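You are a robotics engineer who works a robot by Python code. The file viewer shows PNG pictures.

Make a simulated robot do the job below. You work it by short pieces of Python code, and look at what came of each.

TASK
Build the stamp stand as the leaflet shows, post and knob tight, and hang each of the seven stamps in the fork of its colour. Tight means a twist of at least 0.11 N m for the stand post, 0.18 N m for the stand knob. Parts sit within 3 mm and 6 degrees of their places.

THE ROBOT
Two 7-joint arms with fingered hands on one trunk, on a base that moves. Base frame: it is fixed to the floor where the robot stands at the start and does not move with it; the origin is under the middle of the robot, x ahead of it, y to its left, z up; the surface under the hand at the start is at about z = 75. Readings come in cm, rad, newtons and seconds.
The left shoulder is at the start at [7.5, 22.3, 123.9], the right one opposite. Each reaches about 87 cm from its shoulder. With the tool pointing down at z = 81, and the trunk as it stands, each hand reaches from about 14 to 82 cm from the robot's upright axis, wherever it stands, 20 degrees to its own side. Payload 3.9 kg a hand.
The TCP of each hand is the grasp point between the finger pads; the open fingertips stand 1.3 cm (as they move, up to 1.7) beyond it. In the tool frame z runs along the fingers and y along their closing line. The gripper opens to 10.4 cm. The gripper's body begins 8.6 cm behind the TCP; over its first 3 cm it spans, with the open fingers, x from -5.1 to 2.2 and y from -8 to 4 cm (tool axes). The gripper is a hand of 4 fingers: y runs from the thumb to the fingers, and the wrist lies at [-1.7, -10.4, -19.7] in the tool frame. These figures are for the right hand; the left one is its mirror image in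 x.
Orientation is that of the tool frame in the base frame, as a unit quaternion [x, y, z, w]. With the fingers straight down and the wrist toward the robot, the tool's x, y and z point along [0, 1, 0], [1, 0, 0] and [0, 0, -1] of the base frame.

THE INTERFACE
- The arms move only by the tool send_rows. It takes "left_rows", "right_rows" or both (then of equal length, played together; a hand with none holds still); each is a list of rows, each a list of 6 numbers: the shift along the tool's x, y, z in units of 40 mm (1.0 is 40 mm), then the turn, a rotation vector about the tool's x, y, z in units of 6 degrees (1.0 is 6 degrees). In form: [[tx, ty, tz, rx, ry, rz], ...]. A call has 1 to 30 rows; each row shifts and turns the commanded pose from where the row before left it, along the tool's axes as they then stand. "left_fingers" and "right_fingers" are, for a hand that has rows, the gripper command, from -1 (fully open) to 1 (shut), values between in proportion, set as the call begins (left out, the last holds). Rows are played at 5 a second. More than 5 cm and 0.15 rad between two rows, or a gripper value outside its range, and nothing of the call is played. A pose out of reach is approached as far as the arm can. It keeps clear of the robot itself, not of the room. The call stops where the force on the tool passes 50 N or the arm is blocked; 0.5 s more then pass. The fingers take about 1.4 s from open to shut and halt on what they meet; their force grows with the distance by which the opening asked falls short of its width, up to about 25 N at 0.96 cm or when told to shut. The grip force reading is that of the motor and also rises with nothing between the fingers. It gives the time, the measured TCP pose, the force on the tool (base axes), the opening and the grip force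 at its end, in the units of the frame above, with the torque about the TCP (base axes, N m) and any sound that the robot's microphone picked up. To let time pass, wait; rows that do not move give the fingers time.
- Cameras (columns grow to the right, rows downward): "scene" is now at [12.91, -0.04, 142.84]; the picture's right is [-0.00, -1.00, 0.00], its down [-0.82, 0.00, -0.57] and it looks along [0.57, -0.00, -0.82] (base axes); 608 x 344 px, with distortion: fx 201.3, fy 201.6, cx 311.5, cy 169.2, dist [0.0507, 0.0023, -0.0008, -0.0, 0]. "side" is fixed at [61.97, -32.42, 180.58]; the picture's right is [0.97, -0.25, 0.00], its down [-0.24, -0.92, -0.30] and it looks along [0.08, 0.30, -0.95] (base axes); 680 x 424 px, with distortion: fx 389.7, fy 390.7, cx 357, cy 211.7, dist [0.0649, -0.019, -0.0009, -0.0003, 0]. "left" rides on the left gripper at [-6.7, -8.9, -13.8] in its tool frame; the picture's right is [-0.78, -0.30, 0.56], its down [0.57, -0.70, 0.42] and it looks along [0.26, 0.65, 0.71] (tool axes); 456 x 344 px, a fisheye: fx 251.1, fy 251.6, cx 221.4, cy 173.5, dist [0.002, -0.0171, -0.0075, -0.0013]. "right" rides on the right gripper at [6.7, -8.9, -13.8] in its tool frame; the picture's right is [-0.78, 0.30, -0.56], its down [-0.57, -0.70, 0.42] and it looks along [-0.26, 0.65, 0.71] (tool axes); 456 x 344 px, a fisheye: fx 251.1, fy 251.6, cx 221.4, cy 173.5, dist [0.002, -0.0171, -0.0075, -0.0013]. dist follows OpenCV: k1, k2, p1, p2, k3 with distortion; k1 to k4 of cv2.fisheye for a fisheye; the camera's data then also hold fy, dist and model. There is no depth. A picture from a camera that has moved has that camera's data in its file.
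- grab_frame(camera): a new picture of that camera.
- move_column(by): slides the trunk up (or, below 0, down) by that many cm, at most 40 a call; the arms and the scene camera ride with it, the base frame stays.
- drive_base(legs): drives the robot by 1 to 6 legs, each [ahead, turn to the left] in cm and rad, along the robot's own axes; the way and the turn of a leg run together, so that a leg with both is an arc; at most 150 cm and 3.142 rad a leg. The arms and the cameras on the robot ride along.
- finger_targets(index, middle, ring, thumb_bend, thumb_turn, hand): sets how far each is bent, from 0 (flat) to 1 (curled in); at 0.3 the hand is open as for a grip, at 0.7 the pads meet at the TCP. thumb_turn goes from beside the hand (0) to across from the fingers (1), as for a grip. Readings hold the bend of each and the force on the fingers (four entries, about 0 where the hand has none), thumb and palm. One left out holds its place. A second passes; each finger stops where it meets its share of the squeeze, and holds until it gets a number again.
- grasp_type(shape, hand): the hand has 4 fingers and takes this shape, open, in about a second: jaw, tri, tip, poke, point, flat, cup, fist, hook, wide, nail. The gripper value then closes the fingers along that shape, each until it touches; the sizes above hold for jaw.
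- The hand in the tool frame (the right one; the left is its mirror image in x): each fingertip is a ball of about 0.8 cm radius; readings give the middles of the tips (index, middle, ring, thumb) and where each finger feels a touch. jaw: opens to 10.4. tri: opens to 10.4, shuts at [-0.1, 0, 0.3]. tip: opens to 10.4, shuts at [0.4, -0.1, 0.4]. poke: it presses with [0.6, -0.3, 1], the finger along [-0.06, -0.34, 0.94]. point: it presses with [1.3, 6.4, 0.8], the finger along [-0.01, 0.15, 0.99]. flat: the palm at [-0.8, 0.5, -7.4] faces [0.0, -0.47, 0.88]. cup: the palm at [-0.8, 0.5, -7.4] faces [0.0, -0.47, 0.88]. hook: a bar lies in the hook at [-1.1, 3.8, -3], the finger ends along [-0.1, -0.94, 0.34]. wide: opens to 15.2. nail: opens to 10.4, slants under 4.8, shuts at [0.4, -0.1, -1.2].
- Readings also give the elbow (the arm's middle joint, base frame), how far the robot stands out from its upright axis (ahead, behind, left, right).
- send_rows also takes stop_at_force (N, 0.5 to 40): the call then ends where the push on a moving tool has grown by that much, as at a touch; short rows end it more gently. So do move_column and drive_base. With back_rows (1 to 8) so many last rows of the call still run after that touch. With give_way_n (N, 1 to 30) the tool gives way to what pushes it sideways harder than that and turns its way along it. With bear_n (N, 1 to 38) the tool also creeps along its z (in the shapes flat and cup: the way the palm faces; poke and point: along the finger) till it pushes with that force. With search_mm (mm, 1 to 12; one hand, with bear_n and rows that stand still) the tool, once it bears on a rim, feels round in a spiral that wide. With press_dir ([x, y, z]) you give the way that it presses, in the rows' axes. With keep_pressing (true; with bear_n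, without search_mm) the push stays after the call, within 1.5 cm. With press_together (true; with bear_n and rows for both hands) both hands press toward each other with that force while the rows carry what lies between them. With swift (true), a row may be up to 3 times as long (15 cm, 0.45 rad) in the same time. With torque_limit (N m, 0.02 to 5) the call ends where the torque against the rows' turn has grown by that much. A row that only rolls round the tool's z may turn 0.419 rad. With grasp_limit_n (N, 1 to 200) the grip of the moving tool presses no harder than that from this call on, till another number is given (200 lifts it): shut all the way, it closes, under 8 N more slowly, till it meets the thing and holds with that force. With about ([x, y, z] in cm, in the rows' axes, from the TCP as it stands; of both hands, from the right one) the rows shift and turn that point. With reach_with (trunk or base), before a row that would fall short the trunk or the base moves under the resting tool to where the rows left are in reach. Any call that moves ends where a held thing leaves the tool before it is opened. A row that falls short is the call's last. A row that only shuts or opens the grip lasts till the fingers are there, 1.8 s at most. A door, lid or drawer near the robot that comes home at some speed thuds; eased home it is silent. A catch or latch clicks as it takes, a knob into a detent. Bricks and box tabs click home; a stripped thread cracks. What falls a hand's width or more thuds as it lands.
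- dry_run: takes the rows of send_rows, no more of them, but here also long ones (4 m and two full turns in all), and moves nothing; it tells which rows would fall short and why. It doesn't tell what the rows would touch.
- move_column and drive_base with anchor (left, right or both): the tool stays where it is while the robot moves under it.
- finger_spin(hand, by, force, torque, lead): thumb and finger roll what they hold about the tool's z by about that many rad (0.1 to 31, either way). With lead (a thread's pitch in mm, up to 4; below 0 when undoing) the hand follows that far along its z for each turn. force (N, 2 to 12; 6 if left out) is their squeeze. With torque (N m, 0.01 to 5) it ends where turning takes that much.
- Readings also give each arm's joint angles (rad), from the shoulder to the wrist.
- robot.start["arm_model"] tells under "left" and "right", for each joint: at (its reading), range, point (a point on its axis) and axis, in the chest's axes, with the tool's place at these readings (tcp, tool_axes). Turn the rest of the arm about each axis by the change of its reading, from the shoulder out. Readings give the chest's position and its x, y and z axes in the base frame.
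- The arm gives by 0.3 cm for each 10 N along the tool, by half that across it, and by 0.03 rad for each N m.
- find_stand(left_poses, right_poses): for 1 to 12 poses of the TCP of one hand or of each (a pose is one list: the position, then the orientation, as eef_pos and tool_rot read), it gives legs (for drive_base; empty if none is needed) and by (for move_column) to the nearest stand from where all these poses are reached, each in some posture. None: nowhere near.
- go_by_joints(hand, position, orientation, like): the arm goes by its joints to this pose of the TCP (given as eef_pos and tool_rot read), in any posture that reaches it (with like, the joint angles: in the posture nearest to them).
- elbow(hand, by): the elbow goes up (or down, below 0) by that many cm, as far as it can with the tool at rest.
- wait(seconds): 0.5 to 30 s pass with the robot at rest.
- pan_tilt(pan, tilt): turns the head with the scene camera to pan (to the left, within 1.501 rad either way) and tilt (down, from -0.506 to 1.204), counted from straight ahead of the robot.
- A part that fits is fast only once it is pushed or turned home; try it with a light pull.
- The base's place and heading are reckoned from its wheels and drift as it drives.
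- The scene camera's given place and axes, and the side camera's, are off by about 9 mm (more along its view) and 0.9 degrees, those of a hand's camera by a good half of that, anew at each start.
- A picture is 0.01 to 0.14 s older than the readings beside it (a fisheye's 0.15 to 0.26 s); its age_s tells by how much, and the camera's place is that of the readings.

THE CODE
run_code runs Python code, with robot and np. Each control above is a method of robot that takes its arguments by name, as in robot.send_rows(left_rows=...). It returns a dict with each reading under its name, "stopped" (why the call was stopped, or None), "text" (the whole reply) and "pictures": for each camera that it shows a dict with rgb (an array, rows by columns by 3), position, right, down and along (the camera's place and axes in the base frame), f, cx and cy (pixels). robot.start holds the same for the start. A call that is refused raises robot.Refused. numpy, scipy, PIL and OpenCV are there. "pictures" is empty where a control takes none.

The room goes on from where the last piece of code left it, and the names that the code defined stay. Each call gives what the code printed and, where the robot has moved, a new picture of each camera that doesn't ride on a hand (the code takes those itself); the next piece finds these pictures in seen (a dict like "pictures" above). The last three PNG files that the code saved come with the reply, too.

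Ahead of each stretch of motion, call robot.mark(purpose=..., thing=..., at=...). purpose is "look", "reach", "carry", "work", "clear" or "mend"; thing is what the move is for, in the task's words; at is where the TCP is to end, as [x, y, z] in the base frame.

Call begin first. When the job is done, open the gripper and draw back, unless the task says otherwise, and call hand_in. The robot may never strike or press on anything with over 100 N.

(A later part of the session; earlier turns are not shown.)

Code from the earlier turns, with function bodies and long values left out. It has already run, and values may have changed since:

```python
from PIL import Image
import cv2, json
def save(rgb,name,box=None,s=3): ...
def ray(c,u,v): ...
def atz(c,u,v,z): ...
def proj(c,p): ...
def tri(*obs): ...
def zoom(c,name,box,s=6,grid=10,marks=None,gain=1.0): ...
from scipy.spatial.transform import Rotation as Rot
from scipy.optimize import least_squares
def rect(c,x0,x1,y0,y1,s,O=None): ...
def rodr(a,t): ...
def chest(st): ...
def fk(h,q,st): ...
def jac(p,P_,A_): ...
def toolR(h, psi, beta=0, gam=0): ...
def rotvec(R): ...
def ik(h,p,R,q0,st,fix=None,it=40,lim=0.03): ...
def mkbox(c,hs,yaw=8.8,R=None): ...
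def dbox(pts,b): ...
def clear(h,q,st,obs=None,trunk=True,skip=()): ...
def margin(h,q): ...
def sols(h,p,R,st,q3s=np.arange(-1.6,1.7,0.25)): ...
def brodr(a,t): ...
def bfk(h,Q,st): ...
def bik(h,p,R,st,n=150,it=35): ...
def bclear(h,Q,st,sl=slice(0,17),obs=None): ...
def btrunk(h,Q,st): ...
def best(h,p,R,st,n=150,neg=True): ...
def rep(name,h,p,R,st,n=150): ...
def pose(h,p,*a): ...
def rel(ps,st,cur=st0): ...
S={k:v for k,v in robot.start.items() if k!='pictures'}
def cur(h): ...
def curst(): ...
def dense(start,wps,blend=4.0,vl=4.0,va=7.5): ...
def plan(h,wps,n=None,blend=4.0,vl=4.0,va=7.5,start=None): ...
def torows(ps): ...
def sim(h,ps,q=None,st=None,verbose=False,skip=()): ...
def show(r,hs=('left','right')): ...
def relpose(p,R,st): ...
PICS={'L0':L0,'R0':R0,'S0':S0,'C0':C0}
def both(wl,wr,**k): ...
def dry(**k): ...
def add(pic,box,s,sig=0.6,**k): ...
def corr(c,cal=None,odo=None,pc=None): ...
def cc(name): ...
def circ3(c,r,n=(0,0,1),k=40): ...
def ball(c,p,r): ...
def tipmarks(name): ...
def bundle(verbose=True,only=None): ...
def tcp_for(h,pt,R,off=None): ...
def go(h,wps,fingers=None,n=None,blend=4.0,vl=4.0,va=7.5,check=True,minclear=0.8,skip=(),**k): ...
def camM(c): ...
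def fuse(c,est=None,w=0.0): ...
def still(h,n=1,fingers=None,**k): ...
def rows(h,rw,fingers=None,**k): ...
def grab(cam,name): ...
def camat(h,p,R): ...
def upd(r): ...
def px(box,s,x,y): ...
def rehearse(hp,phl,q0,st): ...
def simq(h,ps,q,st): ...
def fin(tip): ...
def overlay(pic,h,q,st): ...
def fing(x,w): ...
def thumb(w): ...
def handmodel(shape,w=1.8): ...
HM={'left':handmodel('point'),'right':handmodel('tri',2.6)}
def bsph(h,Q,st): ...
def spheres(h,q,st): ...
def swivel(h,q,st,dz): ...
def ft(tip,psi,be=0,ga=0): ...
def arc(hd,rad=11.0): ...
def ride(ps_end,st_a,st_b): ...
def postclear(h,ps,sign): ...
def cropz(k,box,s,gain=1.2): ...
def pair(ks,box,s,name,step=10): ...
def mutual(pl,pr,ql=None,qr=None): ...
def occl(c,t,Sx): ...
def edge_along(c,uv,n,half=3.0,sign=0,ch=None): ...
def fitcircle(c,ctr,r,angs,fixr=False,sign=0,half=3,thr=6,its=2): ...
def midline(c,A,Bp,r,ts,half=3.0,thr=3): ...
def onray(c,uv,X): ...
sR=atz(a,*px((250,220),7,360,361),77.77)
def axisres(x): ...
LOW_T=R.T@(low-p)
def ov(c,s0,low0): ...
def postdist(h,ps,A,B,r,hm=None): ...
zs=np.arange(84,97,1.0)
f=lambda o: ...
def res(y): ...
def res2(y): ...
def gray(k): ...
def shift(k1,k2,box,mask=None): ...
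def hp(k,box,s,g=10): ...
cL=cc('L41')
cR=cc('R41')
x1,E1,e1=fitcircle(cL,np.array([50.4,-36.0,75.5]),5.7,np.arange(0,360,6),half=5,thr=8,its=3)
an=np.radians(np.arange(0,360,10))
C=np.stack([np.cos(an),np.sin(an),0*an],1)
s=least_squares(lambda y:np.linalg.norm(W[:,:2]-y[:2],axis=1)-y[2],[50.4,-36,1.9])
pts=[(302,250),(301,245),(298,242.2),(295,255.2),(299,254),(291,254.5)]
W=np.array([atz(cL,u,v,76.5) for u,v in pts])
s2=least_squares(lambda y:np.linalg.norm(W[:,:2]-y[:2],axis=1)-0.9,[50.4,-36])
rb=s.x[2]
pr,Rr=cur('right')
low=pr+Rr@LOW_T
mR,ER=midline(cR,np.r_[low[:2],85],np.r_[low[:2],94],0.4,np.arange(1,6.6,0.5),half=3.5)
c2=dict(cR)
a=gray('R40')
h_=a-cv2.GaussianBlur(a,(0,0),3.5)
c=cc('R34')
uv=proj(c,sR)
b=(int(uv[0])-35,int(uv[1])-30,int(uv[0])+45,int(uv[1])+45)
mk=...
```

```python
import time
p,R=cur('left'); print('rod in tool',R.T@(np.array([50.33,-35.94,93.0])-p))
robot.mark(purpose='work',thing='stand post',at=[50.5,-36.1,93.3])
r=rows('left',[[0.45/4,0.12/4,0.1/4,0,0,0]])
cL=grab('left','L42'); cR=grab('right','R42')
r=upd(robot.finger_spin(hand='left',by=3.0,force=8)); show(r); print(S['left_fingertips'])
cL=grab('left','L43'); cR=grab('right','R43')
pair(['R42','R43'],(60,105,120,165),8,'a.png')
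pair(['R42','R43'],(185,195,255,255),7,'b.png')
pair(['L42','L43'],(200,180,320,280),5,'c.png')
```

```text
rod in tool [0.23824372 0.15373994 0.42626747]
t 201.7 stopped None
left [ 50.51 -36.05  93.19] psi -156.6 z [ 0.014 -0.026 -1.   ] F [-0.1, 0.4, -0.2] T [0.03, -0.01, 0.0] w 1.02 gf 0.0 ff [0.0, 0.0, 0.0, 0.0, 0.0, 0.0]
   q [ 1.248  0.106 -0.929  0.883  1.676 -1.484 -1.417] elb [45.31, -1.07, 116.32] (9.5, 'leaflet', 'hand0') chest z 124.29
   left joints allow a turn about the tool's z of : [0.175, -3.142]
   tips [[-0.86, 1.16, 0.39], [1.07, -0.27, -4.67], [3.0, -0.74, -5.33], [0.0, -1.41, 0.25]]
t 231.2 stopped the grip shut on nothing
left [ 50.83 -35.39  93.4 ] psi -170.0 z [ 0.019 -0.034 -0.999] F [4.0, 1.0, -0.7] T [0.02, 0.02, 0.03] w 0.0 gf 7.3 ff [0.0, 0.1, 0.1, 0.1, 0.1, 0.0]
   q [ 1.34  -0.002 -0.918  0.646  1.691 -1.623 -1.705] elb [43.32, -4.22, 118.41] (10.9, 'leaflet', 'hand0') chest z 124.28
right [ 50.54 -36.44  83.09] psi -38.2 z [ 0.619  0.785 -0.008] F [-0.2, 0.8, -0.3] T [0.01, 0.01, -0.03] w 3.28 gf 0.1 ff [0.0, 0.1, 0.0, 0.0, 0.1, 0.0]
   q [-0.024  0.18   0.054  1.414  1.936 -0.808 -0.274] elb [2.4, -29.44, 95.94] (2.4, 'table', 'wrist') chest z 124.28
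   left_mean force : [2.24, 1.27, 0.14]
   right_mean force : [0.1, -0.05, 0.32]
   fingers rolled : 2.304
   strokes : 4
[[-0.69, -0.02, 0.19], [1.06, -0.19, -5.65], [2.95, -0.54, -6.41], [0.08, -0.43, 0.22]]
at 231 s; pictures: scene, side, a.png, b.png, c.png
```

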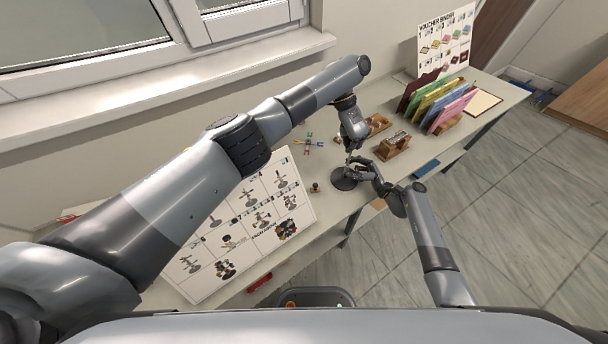

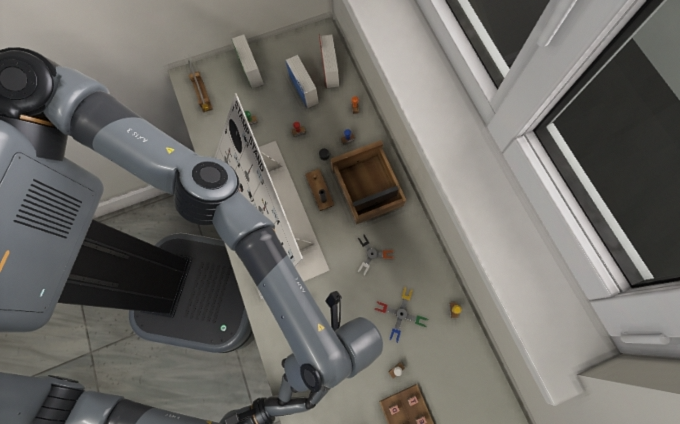

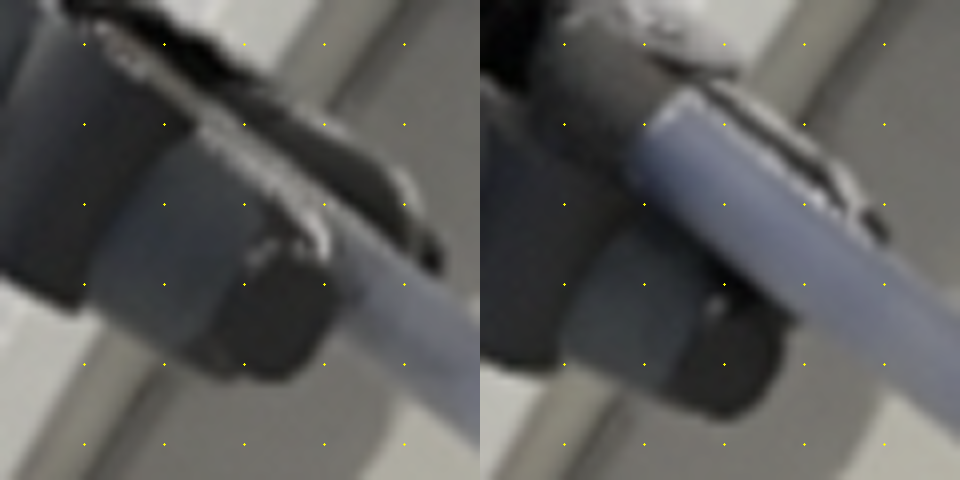

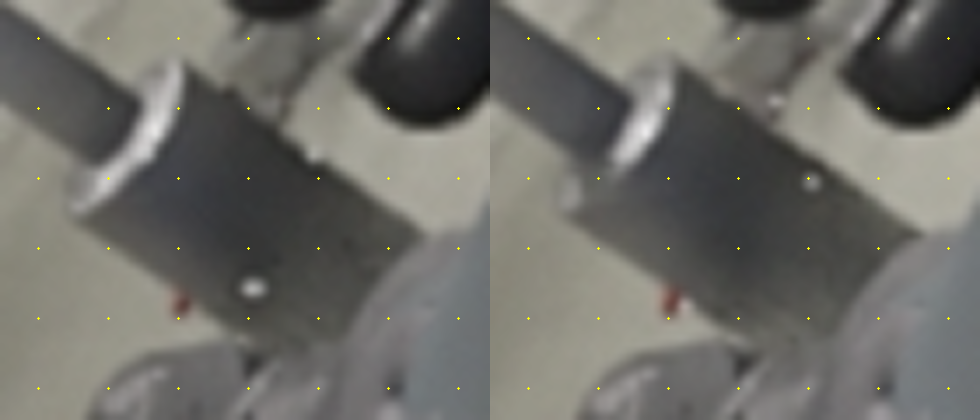

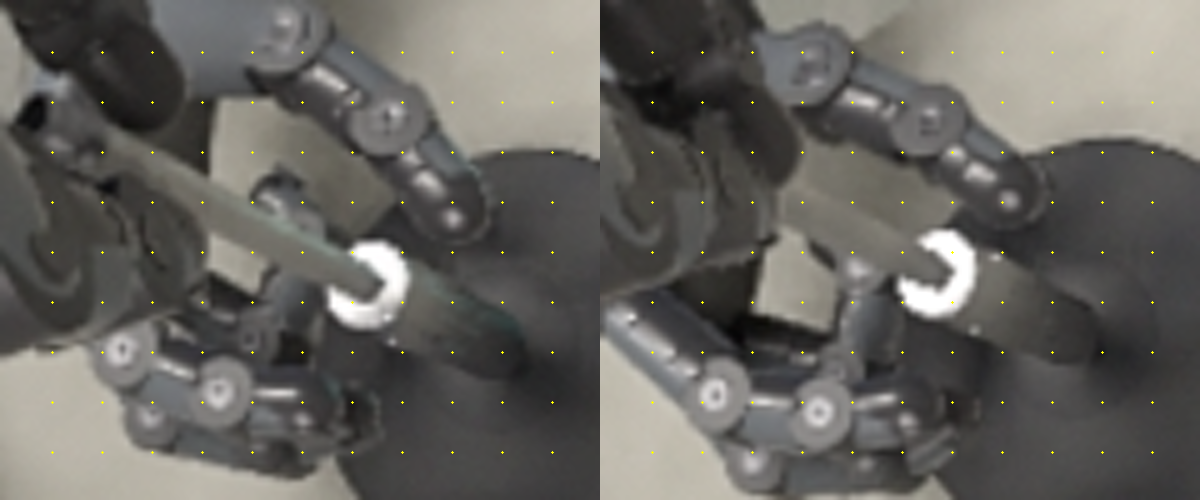

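```python
HM['left']=handmodel('tri',3.0)
AX=np.array([50.33,-35.95]); OFF=np.array([0.1,0.2,0.33])
def pose_on(psi,z=92.9,h='left',off=None,ax=None):
    R=toolR(h,psi); a=AX if ax is None else ax
    return np.r_[a,z]-R@(OFF if off is None else off),R
ps=[cur('left')]+[pose_on(a) for a in range(-160,71,10)]
q=sim('left',ps,verbose=True,skip=('plate',))
mutual(ps,[cur('right')])
zoom(cc('R43'),'a.png',(0,20,340,344),3,gain=1.3)
```

```text
[ 50.5 -35.8  93.2] [ 1.3   0.04 -0.92  0.74  1.69 -1.55 -1.51] 0.01 (10.1, 'leaflet', 'hand0')
[ 50.5 -35.8  93.2] [ 1.21  0.14 -0.93  0.96  1.65 -1.44 -1.28] 0.01 (8.6, 'leaflet', 'fore')
[ 50.4 -35.7  93.2] [ 1.15  0.22 -0.94  1.13  1.6  -1.33 -1.06] 0.0 (7.1, 'leaflet', 'fore')
[ 50.4 -35.7  93.2] [ 1.1   0.29 -0.96  1.27  1.52 -1.23 -0.84] 0.0 (6.1, 'leaflet', 'fore')
[ 50.3 -35.7  93.2] [ 1.06  0.34 -0.99  1.39  1.42 -1.13 -0.61] 0.01 (5.3, 'leaflet', 'fore')
[ 50.3 -35.7  93.2] [ 1.03  0.38 -1.02  1.49  1.29 -1.06 -0.36] 0.01 (4.7, 'leaflet', 'fore')
[ 50.3 -35.7  93.2] [ 1.    0.41 -1.05  1.56  1.13 -1.02 -0.11] 0.01 (4.0, 'leaflet', 'fore')
[ 50.2 -35.8  93.2] [ 0.97  0.41 -1.07  1.62  0.96 -1.02  0.15] 0.01 (3.3, 'leaflet', 'fore')
[ 50.2 -35.8  93.2] [ 0.94  0.4  -1.09  1.65  0.79 -1.06  0.39] 0.0 (2.5, 'leaflet', 'fore')
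[ 50.2 -35.8  93.2] [ 0.92  0.38 -1.1   1.67  0.63 -1.12  0.6 ] 0.0 (1.8, 'leaflet', 'fore')
[ 50.1 -35.8  93.2] [ 0.9   0.34 -1.1   1.67  0.5  -1.21  0.8 ] 0.0 (1.4, 'leaflet', 'fore')
[ 50.1 -35.9  93.2] [ 0.88  0.29 -1.11  1.65  0.4  -1.3   0.97] 0.0 (1.5, 'leaflet', 'fore')
[ 50.1 -35.9  93.2] [ 0.88  0.24 -1.12  1.62  0.32 -1.41  1.13] 0.0 (2.0, 'leaflet', 'fore')
[ 50.1 -35.9  93.2] [ 0.88  0.18 -1.12  1.57  0.25 -1.51  1.27] 0.0 (2.8, 'leaflet', 'fore')
[ 50.1 -36.   93.2] [ 0.89  0.11 -1.11  1.51  0.2  -1.61  1.41] 0.0 (3.9, 'leaflet', 'fore')
[ 50.1 -36.   93.2] [ 0.9   0.04 -1.1   1.43  0.17 -1.71  1.54] 0.0 (5.0, 'leaflet', 'fore')
[ 50.1 -36.1  93.2] [ 0.92 -0.03 -1.08  1.34  0.15 -1.79  1.67] 0.0 (6.4, 'leaflet', 'fore')
[ 50.2 -36.1  93.2] [ 0.94 -0.11 -1.05  1.23  0.14 -1.87  1.79] 0.0 (7.9, 'leaflet', 'fore')
[ 50.2 -36.1  93.2] [ 0.97 -0.18 -1.01  1.1   0.14 -1.93  1.91] 0.0 (8.7, 'trunk', 'upper')
[ 50.2 -36.1  93.2] [ 1.02 -0.26 -0.96  0.96  0.15 -1.97  2.04] 0.0 (8.2, 'trunk', 'upper')
[ 50.2 -36.2  93.2] [ 1.08 -0.34 -0.88  0.79  0.16 -1.98  2.16] 0.43 (7.8, 'trunk', 'upper')
[ 50.3 -36.2  93.2] [ 1.22 -0.37 -0.92  0.61  0.37 -1.98  2.34] 0.63 (8.2, 'trunk', 'upper')
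[ 50.3 -36.2  93.2] [ 1.5  -0.37 -1.41  0.39  1.14 -1.88  2.55] 2.02 (8.5, 'trunk', 'upper')
[ 50.4 -36.2  93.2] [ 1.6  -0.37 -1.68  0.22  1.56 -1.86  2.63] 1.6 (8.6, 'trunk', 'upper')
left sim: rows 24 maxerr 2.02 worst (1.4, 'leaflet', 'fore') at 10 end q [ 1.6  -0.37 -1.68  0.22  1.56 -1.86  2.63] elb [ 34. -11. 120.] minmargin (0.03, 2)
mutual (8.4, 7, 'hand16', 'hand13')
at 231 s; pictures: a.png
```

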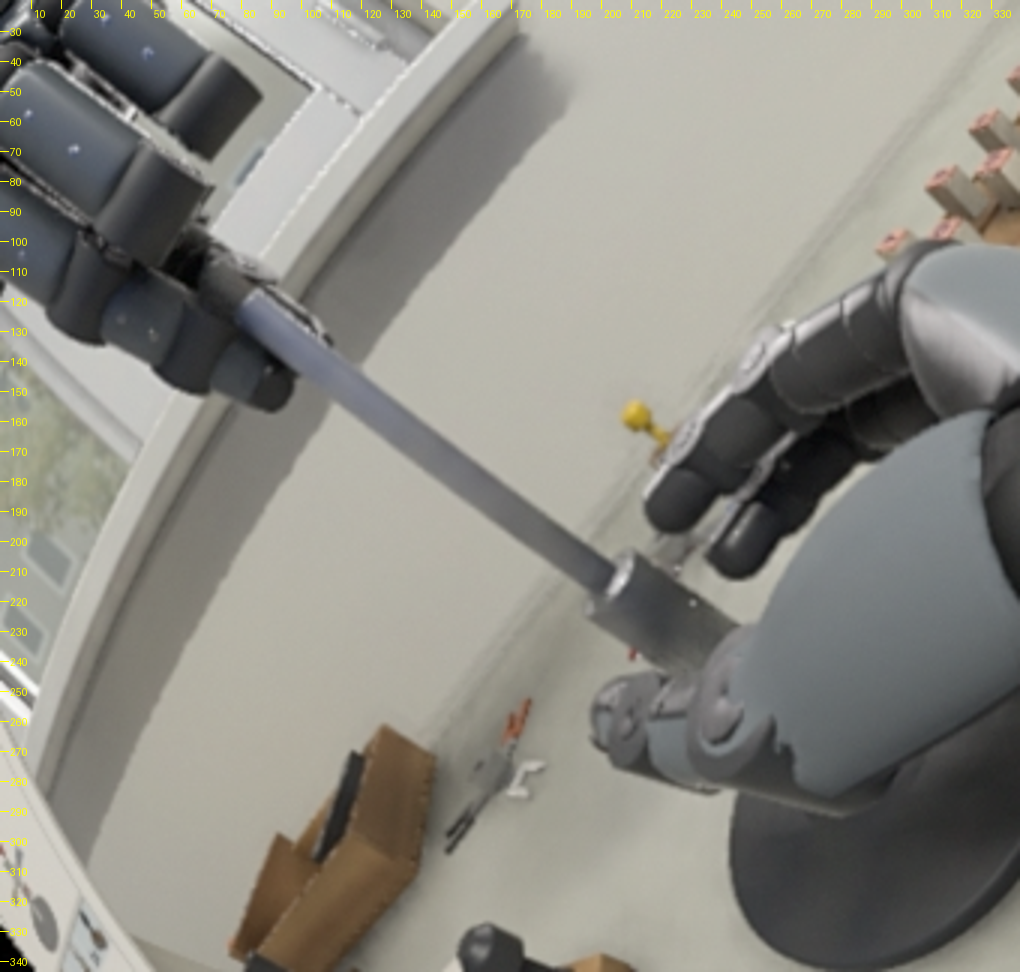

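```python
robot.mark(purpose='mend',thing='stand post',at=[50.2,-35.8,97.0])
p,R=cur('left')
w1=(np.array([50.6,-35.65,93.9]),toolR('left',-165))
ps=[ (p,R),(p,R),w1]+[pose_on(a,z) for a,z in((-152,95.4),(-135,96.6),(-115,97.2),(-95,97.3),(-80,97.3))]
rw=torows(ps); print(np.round(rw,2))
# the roll is mixed with small shifts: keep each row within 5 cm / 0.15 rad by splitting
def split(ps,maxa=8.3):
    out=[ps[0]]
    for a,b in zip(ps[:-1],ps[1:]):
        ang=np.degrees(np.linalg.norm(rotvec(a[1].T@b[1]))); n=max(1,int(np.ceil(ang/maxa)))
        rv=rotvec(a[1].T@b[1])
        for i in range(1,n+1): out.append((a[0]+(b[0]-a[0])*i/n,a[1]@Rot.from_rotvec(rv*i/n).as_matrix()))
    return out
rw=torows(split(ps)); print(len(rw))
r=rows('left',rw,fingers=0.3)
```

```text
[[ 0.    0.    0.    0.    0.    0.  ]
 [ 0.06  0.07 -0.12 -0.1  -0.35 -0.84]
 [ 0.02  0.04 -0.46  0.    0.   -2.17]
 [-0.01  0.01 -0.3   0.    0.   -2.83]
 [-0.02  0.01 -0.15  0.    0.   -3.33]
 [-0.02  0.01 -0.02  0.    0.   -3.33]
 [-0.01  0.01  0.    0.    0.   -2.5 ]]
15
t 235.3 stopped None
left [ 50.12 -35.85  97.68] psi -79.8 z [ 0.    -0.004 -1.   ] F [0.1, -0.4, -0.6] T [0.01, 0.01, -0.01] w 3.69 gf 0.1 ff [0.0, 0.1, 0.0, 0.0, 0.0, 0.0]
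   q [ 0.991  0.422 -1.035  1.714  0.836 -1.136  0.405] elb [47.96, 9.29, 111.38] (4.0, 'leaflet', 'fore') chest z 124.1
   left joints allow a turn about the tool's z of : [1.571, -2.443]
   tips [[-0.88, 2.46, 0.38], [1.08, -0.33, -4.63], [3.02, -0.68, -5.37], [0.04, -2.69, 0.26]]
at 235 s; pictures: scene, side
```

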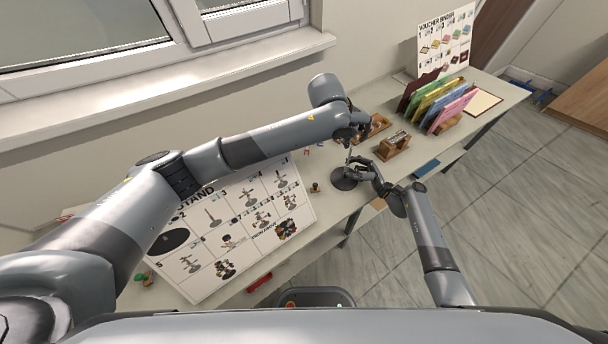

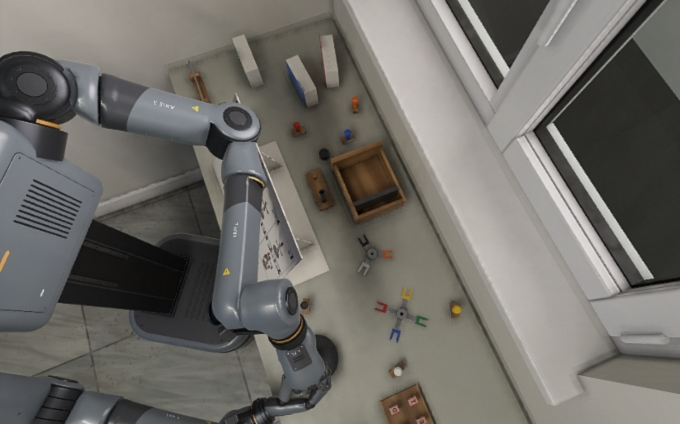

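```python
r=upd(robot.elbow(hand='left',by=9)); show(r,('left',))
r=upd(robot.grasp_type(shape='tri',hand='left')); print(S['left_fingertips'])
cS=grab('side','S44'); cL=grab('left','L44'); cR=grab('right','R44')
pair(['S34','S44'],(220,200,360,320),4,'a.png')
ps=[cur('left')]+[pose_on(a,max(92.9,97.3-(a+80)/90*4.4)) for a in range(-70,21,10)]
ps+=[pose_on(a) for a in range(10,-141,-10)]+[pose_on(a) for a in range(-130,21,10)]
q=sim('left',ps,verbose=True,skip=('plate',))
```

```text
t 236.4 stopped None
left [ 50.11 -35.86  97.67] psi -79.8 z [ 0.    -0.004 -1.   ] F [-0.8, 0.1, -0.1] T [0.01, 0.01, -0.04] w 3.69 gf 0.1 ff [0.0, 0.0, 0.1, 0.0, 0.0, 0.0]
   q [ 1.292  0.583 -1.37   1.744  1.007 -0.871  0.62 ] elb [51.04, 9.58, 120.35] (12.2, 'leaflet', 'fore') chest z 124.29
[[-1.18, 5.78, 0.28], [1.07, 5.34, 0.4], [3.02, -0.68, -5.37], [0.01, -5.81, 0.09]]
[ 50.2 -35.8  97.1] [ 1.27  0.56 -1.38  1.76  0.86 -0.95  0.85] 0.0 (11.5, 'leaflet', 'fore')
[ 50.1 -35.8  96.7] [ 1.25  0.53 -1.39  1.76  0.75 -1.06  1.06] 0.0 (10.6, 'leaflet', 'fore')
[ 50.1 -35.9  96.2] [ 1.24  0.48 -1.39  1.74  0.67 -1.17  1.25] 0.0 (9.9, 'leaflet', 'fore')
[ 50.1 -35.9  95.7] [ 1.23  0.43 -1.39  1.71  0.62 -1.29  1.41] 0.0 (9.4, 'leaflet', 'fore')
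[ 50.1 -35.9  95.2] [ 1.22  0.37 -1.39  1.67  0.59 -1.41  1.56] 0.0 (8.9, 'leaflet', 'fore')
[ 50.1 -36.   94.7] [ 1.22  0.3  -1.39  1.61  0.58 -1.52  1.7 ] 0.0 (8.6, 'leaflet', 'fore')
[ 50.1 -36.   94.2] [ 1.22  0.23 -1.38  1.53  0.59 -1.62  1.83] 0.0 (8.2, 'leaflet', 'fore')
[ 50.1 -36.1  93.7] [ 1.21  0.15 -1.37  1.44  0.6  -1.71  1.95] 0.0 (8.2, 'leaflet', 'fore')
[ 50.2 -36.1  93.2] [ 1.21  0.08 -1.35  1.33  0.62 -1.79  2.06] 0.0 (8.5, 'leaflet', 'fore')
[ 50.2 -36.1  93.2] [ 1.22 -0.   -1.31  1.22  0.64 -1.87  2.17] 0.0 (9.3, 'leaflet', 'fore')
[ 50.2 -36.1  93.2] [ 1.21  0.07 -1.35  1.33  0.61 -1.79  2.06] 0.0 (8.5, 'leaflet', 'fore')
[ 50.1 -36.1  93.2] [ 1.21  0.15 -1.37  1.43  0.59 -1.71  1.95] 0.0 (8.0, 'leaflet', 'fore')
[ 50.1 -36.   93.2] [ 1.2   0.22 -1.4   1.52  0.58 -1.61  1.83] 0.0 (7.9, 'leaflet', 'fore')
[ 50.1 -36.   93.2] [ 1.2   0.29 -1.41  1.59  0.57 -1.49  1.71] 0.0 (8.0, 'leaflet', 'fore')
[ 50.1 -35.9  93.2] [ 1.21  0.35 -1.43  1.64  0.57 -1.37  1.58] 0.0 (8.1, 'leaflet', 'fore')
[ 50.1 -35.9  93.2] [ 1.21  0.41 -1.44  1.68  0.58 -1.25  1.43] 0.0 (8.2, 'leaflet', 'fore')
[ 50.1 -35.9  93.2] [ 1.21  0.46 -1.44  1.7   0.62 -1.12  1.27] 0.0 (8.4, 'leaflet', 'fore')
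[ 50.1 -35.8  93.2] [ 1.23  0.51 -1.45  1.71  0.7  -0.99  1.1 ] 0.0 (8.9, 'leaflet', 'fore')
[ 50.2 -35.8  93.2] [ 1.25  0.54 -1.46  1.7   0.8  -0.87  0.9 ] 0.01 (9.1, 'leaflet', 'fore')
[ 50.2 -35.8  93.2] [ 1.29  0.56 -1.48  1.69  0.96 -0.76  0.66] 0.01 (9.3, 'leaflet', 'fore')
[ 50.2 -35.8  93.2] [ 1.34  0.57 -1.5   1.65  1.18 -0.68  0.37] 0.02 (9.6, 'leaflet', 'fore')
[ 50.3 -35.7  93.2] [ 1.37  0.55 -1.5   1.59  1.44 -0.66  0.03] 0.0 (10.1, 'leaflet', 'wrist')
[ 50.3 -35.7  93.2] [ 1.37  0.52 -1.45  1.5   1.66 -0.73 -0.33] 0.01 (10.6, 'leaflet', 'wrist')
[ 50.3 -35.7  93.2] [ 1.36  0.47 -1.38  1.39  1.82 -0.85 -0.63] 0.02 (9.5, 'leaflet', 'hand0')
[ 50.4 -35.7  93.2] [ 1.35  0.4  -1.32  1.26  1.91 -0.99 -0.89] 0.01 (8.6, 'leaflet', 'hand0')
[ 50.4 -35.7  93.2] [ 1.35  0.32 -1.27  1.11  1.97 -1.14 -1.12] 0.01 (8.4, 'leaflet', 'hand0')
[ 50.4 -35.7  93.2] [ 1.35  0.4  -1.32  1.26  1.91 -0.98 -0.89] 0.01 (8.6, 'leaflet', 'hand0')
[ 50.3 -35.7  93.2] [ 1.37  0.47 -1.39  1.39  1.83 -0.84 -0.64] 0.01 (9.5, 'leaflet', 'hand0')
[ 50.3 -35.7  93.2] [ 1.41  0.52 -1.49  1.5   1.7  -0.7  -0.33] 0.02 (10.6, 'leaflet', 'wrist')
[ 50.3 -35.7  93.2] [ 1.46  0.56 -1.6   1.59  1.51 -0.58  0.04] 0.0 (10.1, 'leaflet', 'wrist')
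[ 50.2 -35.8  93.2] [ 1.49  0.57 -1.68  1.65  1.25 -0.54  0.45] 0.02 (9.9, 'leaflet', 'fore')
[ 50.2 -35.8  93.2] [ 1.47  0.57 -1.69  1.69  1.01 -0.61  0.8 ] 0.01 (9.6, 'leaflet', 'fore')
[ 50.2 -35.8  93.2] [ 1.44  0.56 -1.66  1.71  0.85 -0.73  1.05] 0.01 (9.8, 'leaflet', 'fore')
[ 50.1 -35.8  93.2] [ 1.41  0.54 -1.64  1.72  0.76 -0.87  1.25] 0.01 (10.3, 'leaflet', 'fore')
[ 50.1 -35.9  93.2] [ 1.4   0.5  -1.63  1.72  0.71 -1.    1.42] 0.0 (10.7, 'leaflet', 'fore')
[ 50.1 -35.9  93.2] [ 1.39  0.45 -1.61  1.7   0.69 -1.14  1.57] 0.0 (11.2, 'leaflet', 'fore')
[ 50.1 -35.9  93.2] [ 1.38  0.39 -1.6   1.66  0.7  -1.27  1.71] 0.0 (11.6, 'leaflet', 'fore')
[ 50.1 -36.   93.2] [ 1.38  0.33 -1.58  1.62  0.72 -1.39  1.84] 0.0 (11.7, 'leaflet', 'fore')
[ 50.1 -36.   93.2] [ 1.38  0.27 -1.56  1.55  0.76 -1.51  1.96] 0.0 (11.8, 'leaflet', 'fore')
[ 50.1 -36.1  93.2] [ 1.38  0.2  -1.53  1.47  0.8  -1.61  2.07] 0.0 (12.0, 'leaflet', 'fore')
[ 50.2 -36.1  93.2] [ 1.37  0.13 -1.5   1.37  0.84 -1.7   2.18] 0.0 (12.2, 'leaflet', 'fore')
[ 50.2 -36.1  93.2] [ 1.37  0.05 -1.47  1.26  0.88 -1.78  2.28] 0.0 (12.5, 'leaflet', 'fore')
left sim: rows 42 maxerr 0.02 worst (7.9, 'leaflet', 'fore') at 12 end q [ 1.37  0.05 -1.47  1.26  0.88 -1.78  2.28] elb [ 44.  -4. 118.] minmargin (0.14, 6)
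at 238 s; pictures: scene, side, a.png
```

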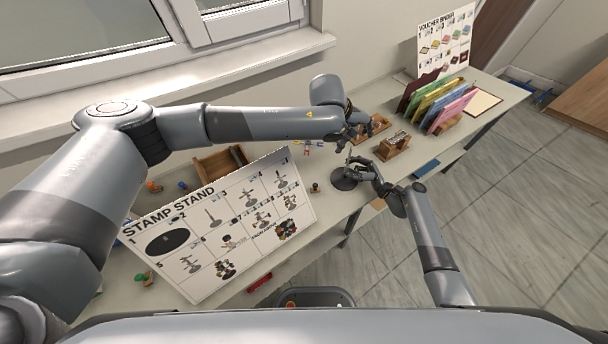

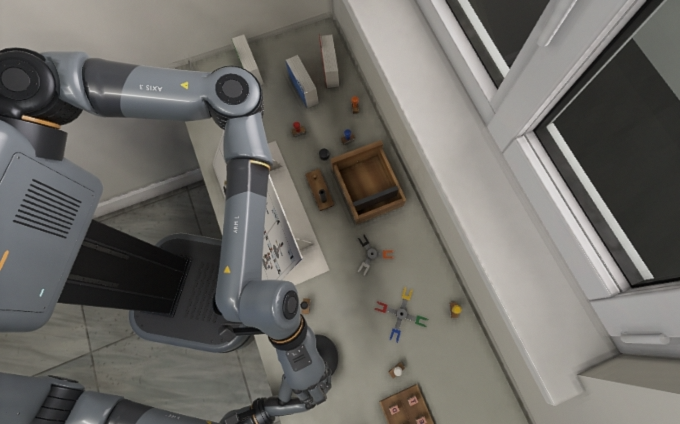

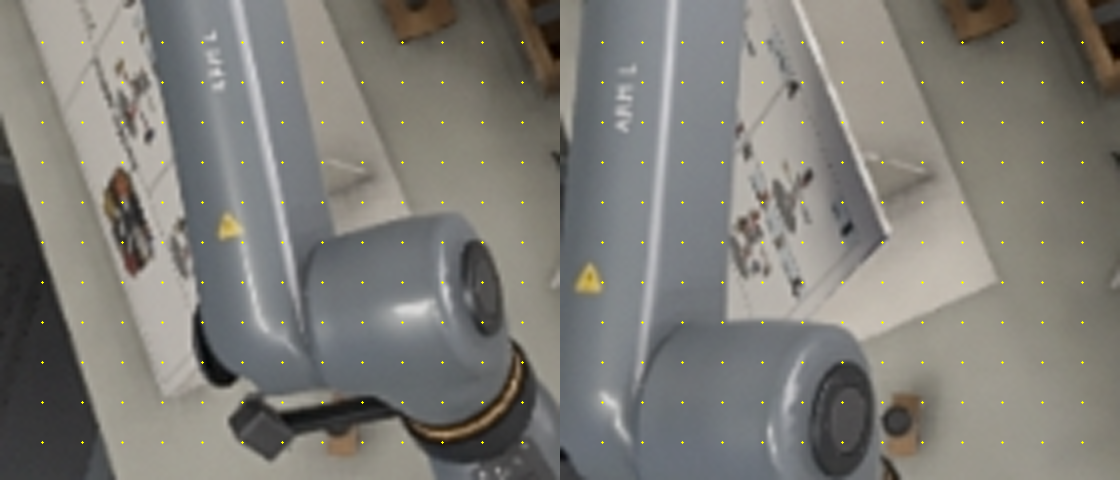

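```python
AX=np.array([50.37,-36.0]); OFF=np.array([0.05,0.05,0.33])
pe=pose_on(10,92.9)
robot.mark(purpose='reach',thing='stand post',at=[float(v) for v in pe[0]])
r=go('left',[pose_on(-35,97.0),pe],fingers=0.25,vl=1.2,va=8.0,skip=('plate',))
cL=grab('left','L45'); cR=grab('right','R45')
p,R=cur('left'); tips=p+np.array(S['left_fingertips'])@R.T; print(S['left_fingertips'])
def topfit(k,ax):
    c=cc(k); m,E=midline(c,np.r_[ax,85.],np.r_[ax,94.],0.4,np.arange(0.5,8.6,0.5),half=4); m=m[np.abs(m[:,3]-0.79)<0.05]; return c,m
obs_=[topfit(k,AX) for k in('L44','L45')]; print([len(o_[1]) for o_ in obs_])
def res2(y):
    A=np.r_[y[:2],93.]; d_=np.r_[y[2:4],1]; d_/=np.linalg.norm(d_); out=[y[2]*3,y[3]*3]
    for c_,m_ in obs_:
        for m in m_:
            n=np.cross(d_,m[:3]); n/=np.linalg.norm(n); out.append(n@(A-c_['position']))
    return np.array(out)
s2=least_squares(res2,[50.4,-36,0,0]); print(s2.x,np.abs(s2.fun).max()); print('rod in left tool',R.T@(np.r_[s2.x[:2],92.85]-p))
mk=np.vstack([proj(cL,np.array([[AX[0],AX[1],z] for z in zs])),proj(cL,tips[[0,1,3]])])
zoom(cL,'a.png',(160,130,360,330),4.5,marks=mk,gain=1.3)
zoom(cR,'b.png',(0,20,340,344),3,gain=1.3)
```

```text
clear (8.6, 'leaflet', 'fore')
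t 240.9 stopped None
left [ 50.14 -35.92  93.25] psi 9.8 z [-0.003  0.005 -1.   ] F [0.1, -1.2, 0.3] T [-0.04, 0.02, 0.01] w 3.97 gf 0.0 ff [0.1, 0.0, 0.0, 0.1, 0.0, 0.0]
   q [ 1.22   0.082 -1.353  1.342  0.632 -1.792  2.061] elb [44.45, -1.42, 114.38] (8.6, 'leaflet', 'fore') chest z 124.25
   left joints allow a turn about the tool's z of : [2.967, -0.698]
[[-0.88, 2.68, 0.28], [1.08, 2.76, 0.38], [3.02, -0.68, -5.37], [-0.08, -2.78, 0.18]]
[6, 13]
[ 5.03187492e+01 -3.58175873e+01  7.77383917e-04  5.19781741e-03] 0.015593452243082565
rod in left tool [0.0680861  0.19452651 0.39995418]
at 241 s; pictures: scene, side, a.png, b.png
```

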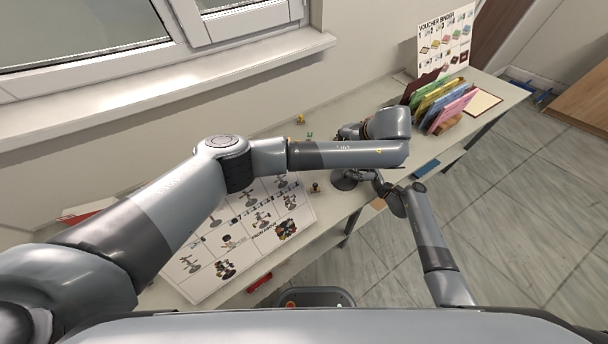

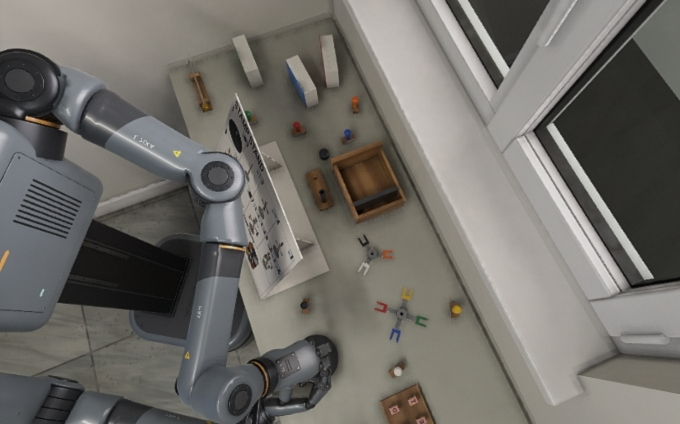

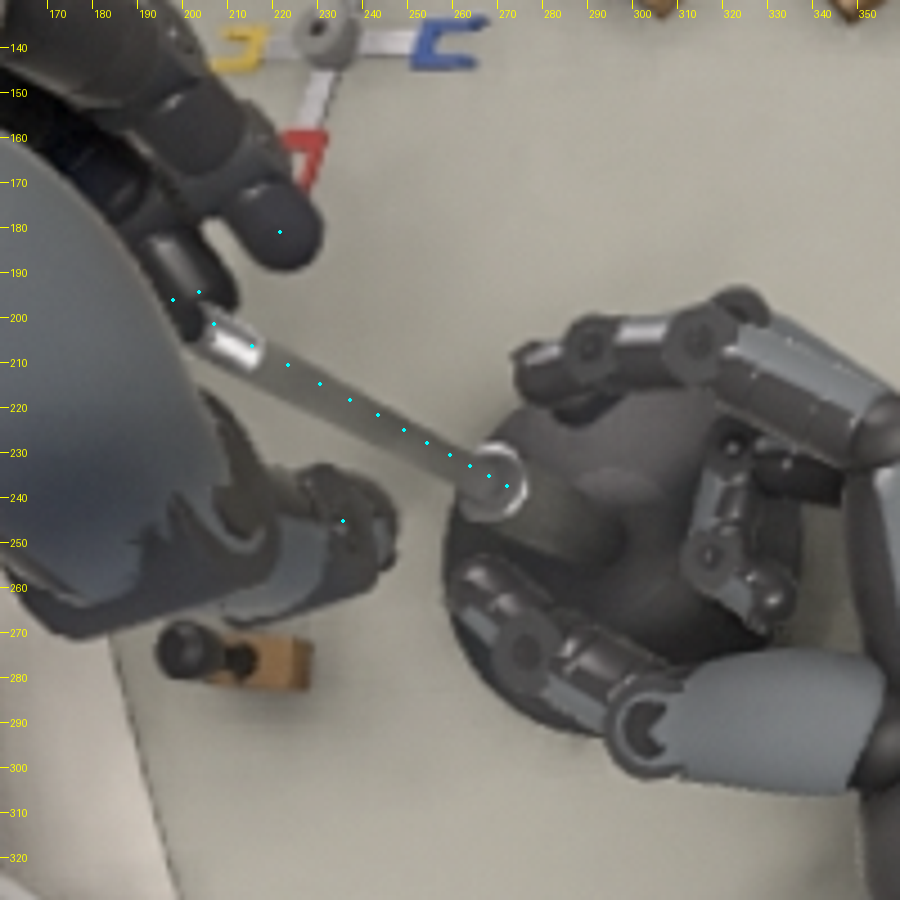

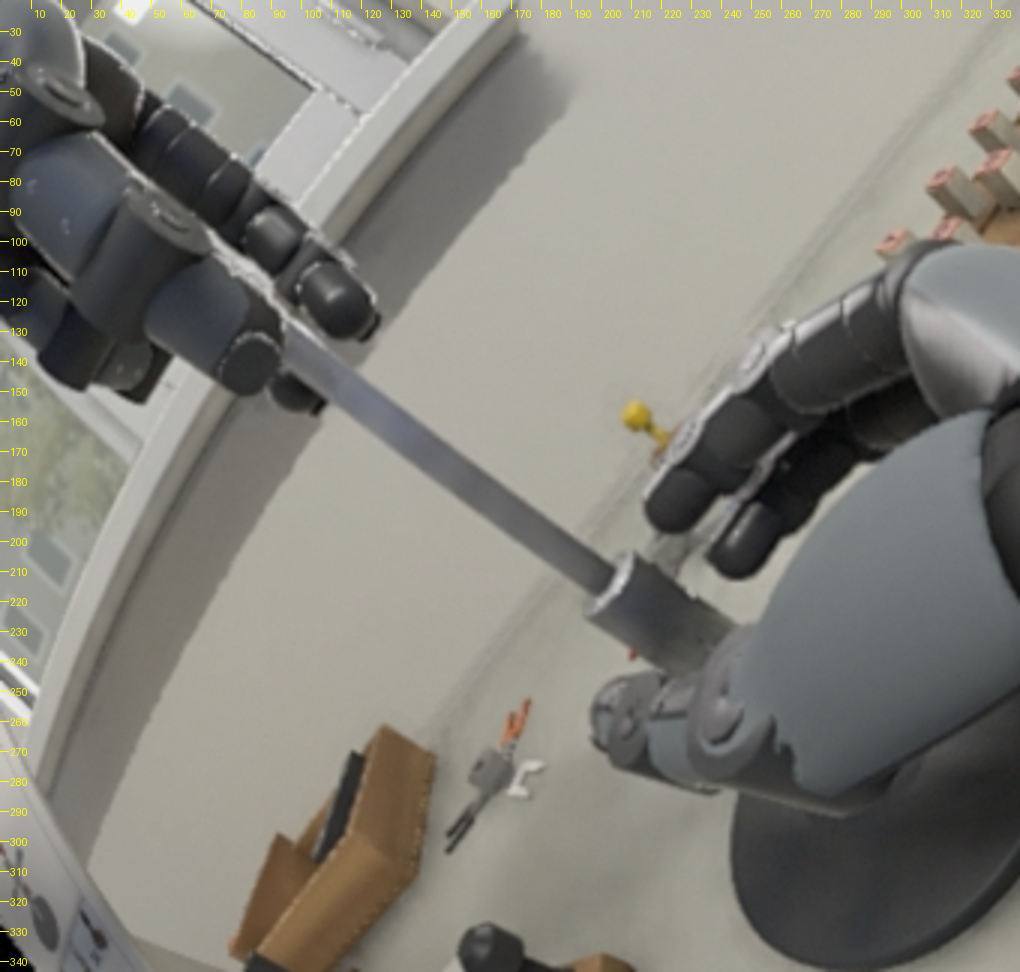

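```python
robot.mark(purpose='work',thing='stand post',at=[50.3,-36.0,93.2])
r=still('left',1,fingers=1.0,grasp_limit_n=7)
print(S.get('left_touch'))
cR=grab('right','R46')
zoom(cR,'b.png',(20,60,260,260),4,gain=1.3)
```

```text
t 242.8 stopped None
left [ 50.23 -36.05  93.05] psi 9.7 z [-0.003  0.005 -1.   ] F [1.3, -0.5, 0.5] T [0.01, -0.02, 0.0] w 0.01 gf 7.4 ff [3.7, 2.0, 0.0, 0.0, 4.3, 0.1]
   q [ 1.222  0.084 -1.353  1.342  0.632 -1.791  2.061] elb [44.45, -1.42, 114.38] (8.6, 'leaflet', 'fore') chest z 124.24
   left_mean force : [0.22, -0.21, 0.23]
   left_touch : [[-0.2, 0.3, 0.38], [0.49, 0.16, 0.36], None, [0.18, -0.3, 0.28]]
   right_mean force : [-0.3, 0.09, 0.14]
   left joints allow a turn about the tool's z of : [2.967, -0.698]
   tips [[-0.7, 0.48, 0.44], [1.03, 0.4, 0.4], [2.96, -0.7, -5.69], [0.07, -1.0, 0.31]]
[[-0.2, 0.3, 0.38], [0.49, 0.16, 0.36], None, [0.18, -0.3, 0.28]]
at 243 s; pictures: scene, side, b.png
```

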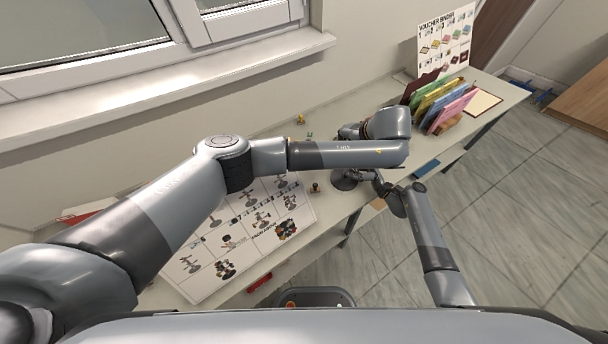

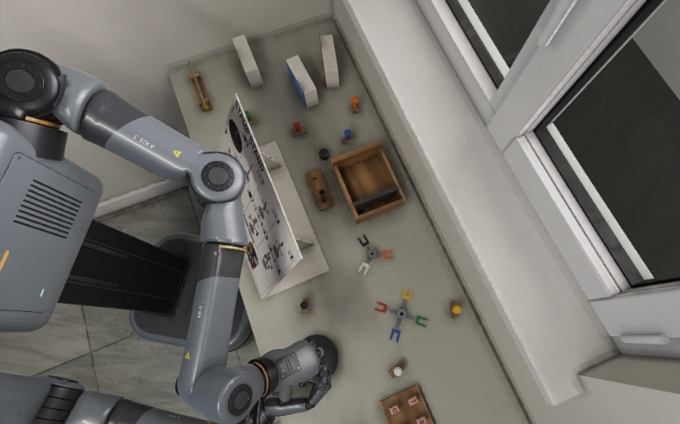

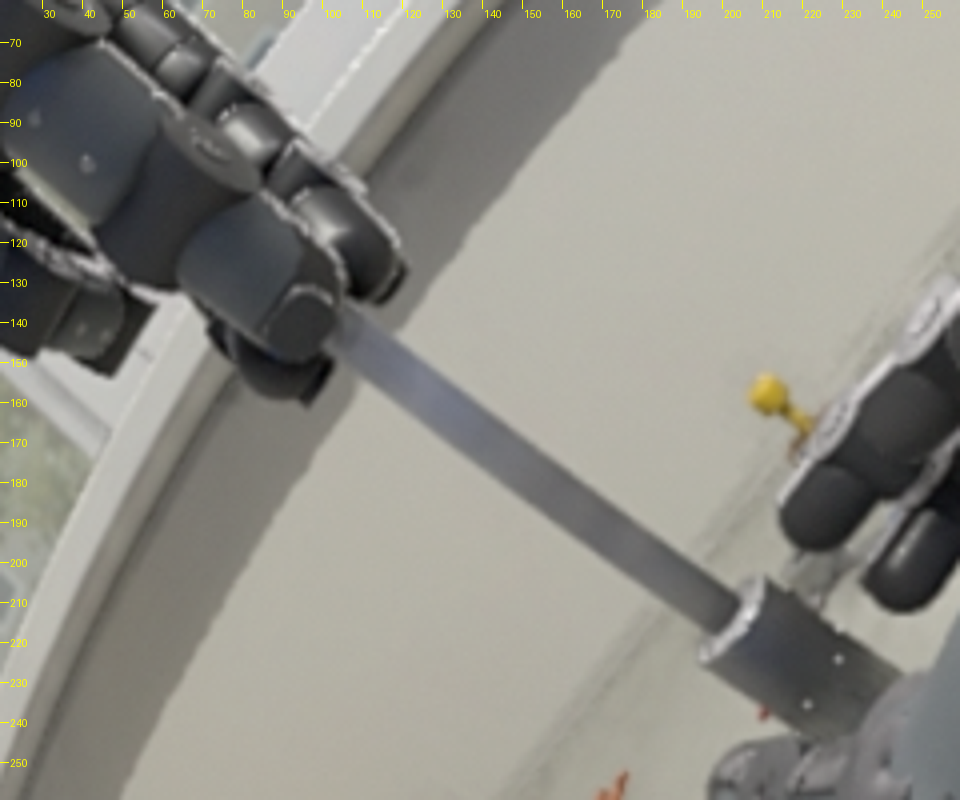

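```python
def rollrows(deg,step=16):
    n=int(np.ceil(abs(deg)/step))+1; v=np.ones(n); v[0]=v[-1]=0.5; v=v/v.sum()*deg
    return [[0,0,0,0,0,float(a/6)] for a in v]
r=rows('left',rollrows(150),bear_n=2,torque_limit=0.06)
print(S.get('left_touch'))
cR=grab('right','R47'); cL=grab('left','L47')
def sink(k1,k2):
    a=shift(k1,k2,(190,203,214,229)); b=shift(k1,k2,(110,258,150,300)); d_=a-b
    print('shoulder',a,'bg',b,'along cm',round(float(d_@[0.83,0.56])/14.2,3),'across',round(float(d_@[-0.56,0.83])/14.2,3))
sink('R45','R47'); sink('R41','R45')
pair(['R45','R47'],(185,195,255,255),7,'a.png')
zoom(cR,'b.png',(0,20,340,344),3,gain=1.3)
```

```text
t 245.5 stopped None
left [ 50.37 -35.74  93.11] psi -140.1 z [ 0.004 -0.002 -1.   ] F [1.5, 5.6, 2.4] T [0.01, 0.01, 0.02] w 0.01 gf 7.2 ff [5.2, 5.8, 0.0, 0.0, 7.8, 0.0]
   q [ 1.311  0.304 -1.208  1.121  1.888 -1.166 -1.096] elb [48.79, 2.36, 118.92] (8.3, 'leaflet', 'hand0') chest z 124.19
   left_touch : [[-0.18, 0.21, 0.37], [0.57, 0.16, 0.08], None, [0.02, -0.15, 0.28]]
   left joints allow a turn about the tool's z of : [0.349, -3.316]
   tips [[-0.69, 0.43, 0.4], [1.08, -0.01, 0.19], [3.04, -0.46, -6.38], [-0.26, -0.78, 0.3]]
[[-0.18, 0.21, 0.37], [0.57, 0.16, 0.08], None, [0.02, -0.15, 0.28]]
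shoulder [ 0.54 -1.42] bg [0.14 0.16] along cm -0.039 across -0.108
shoulder [ 0.   -0.03] bg [-0.22 -0.28] along cm 0.023 across 0.006
at 246 s; pictures: scene, side, a.png, b.png
```

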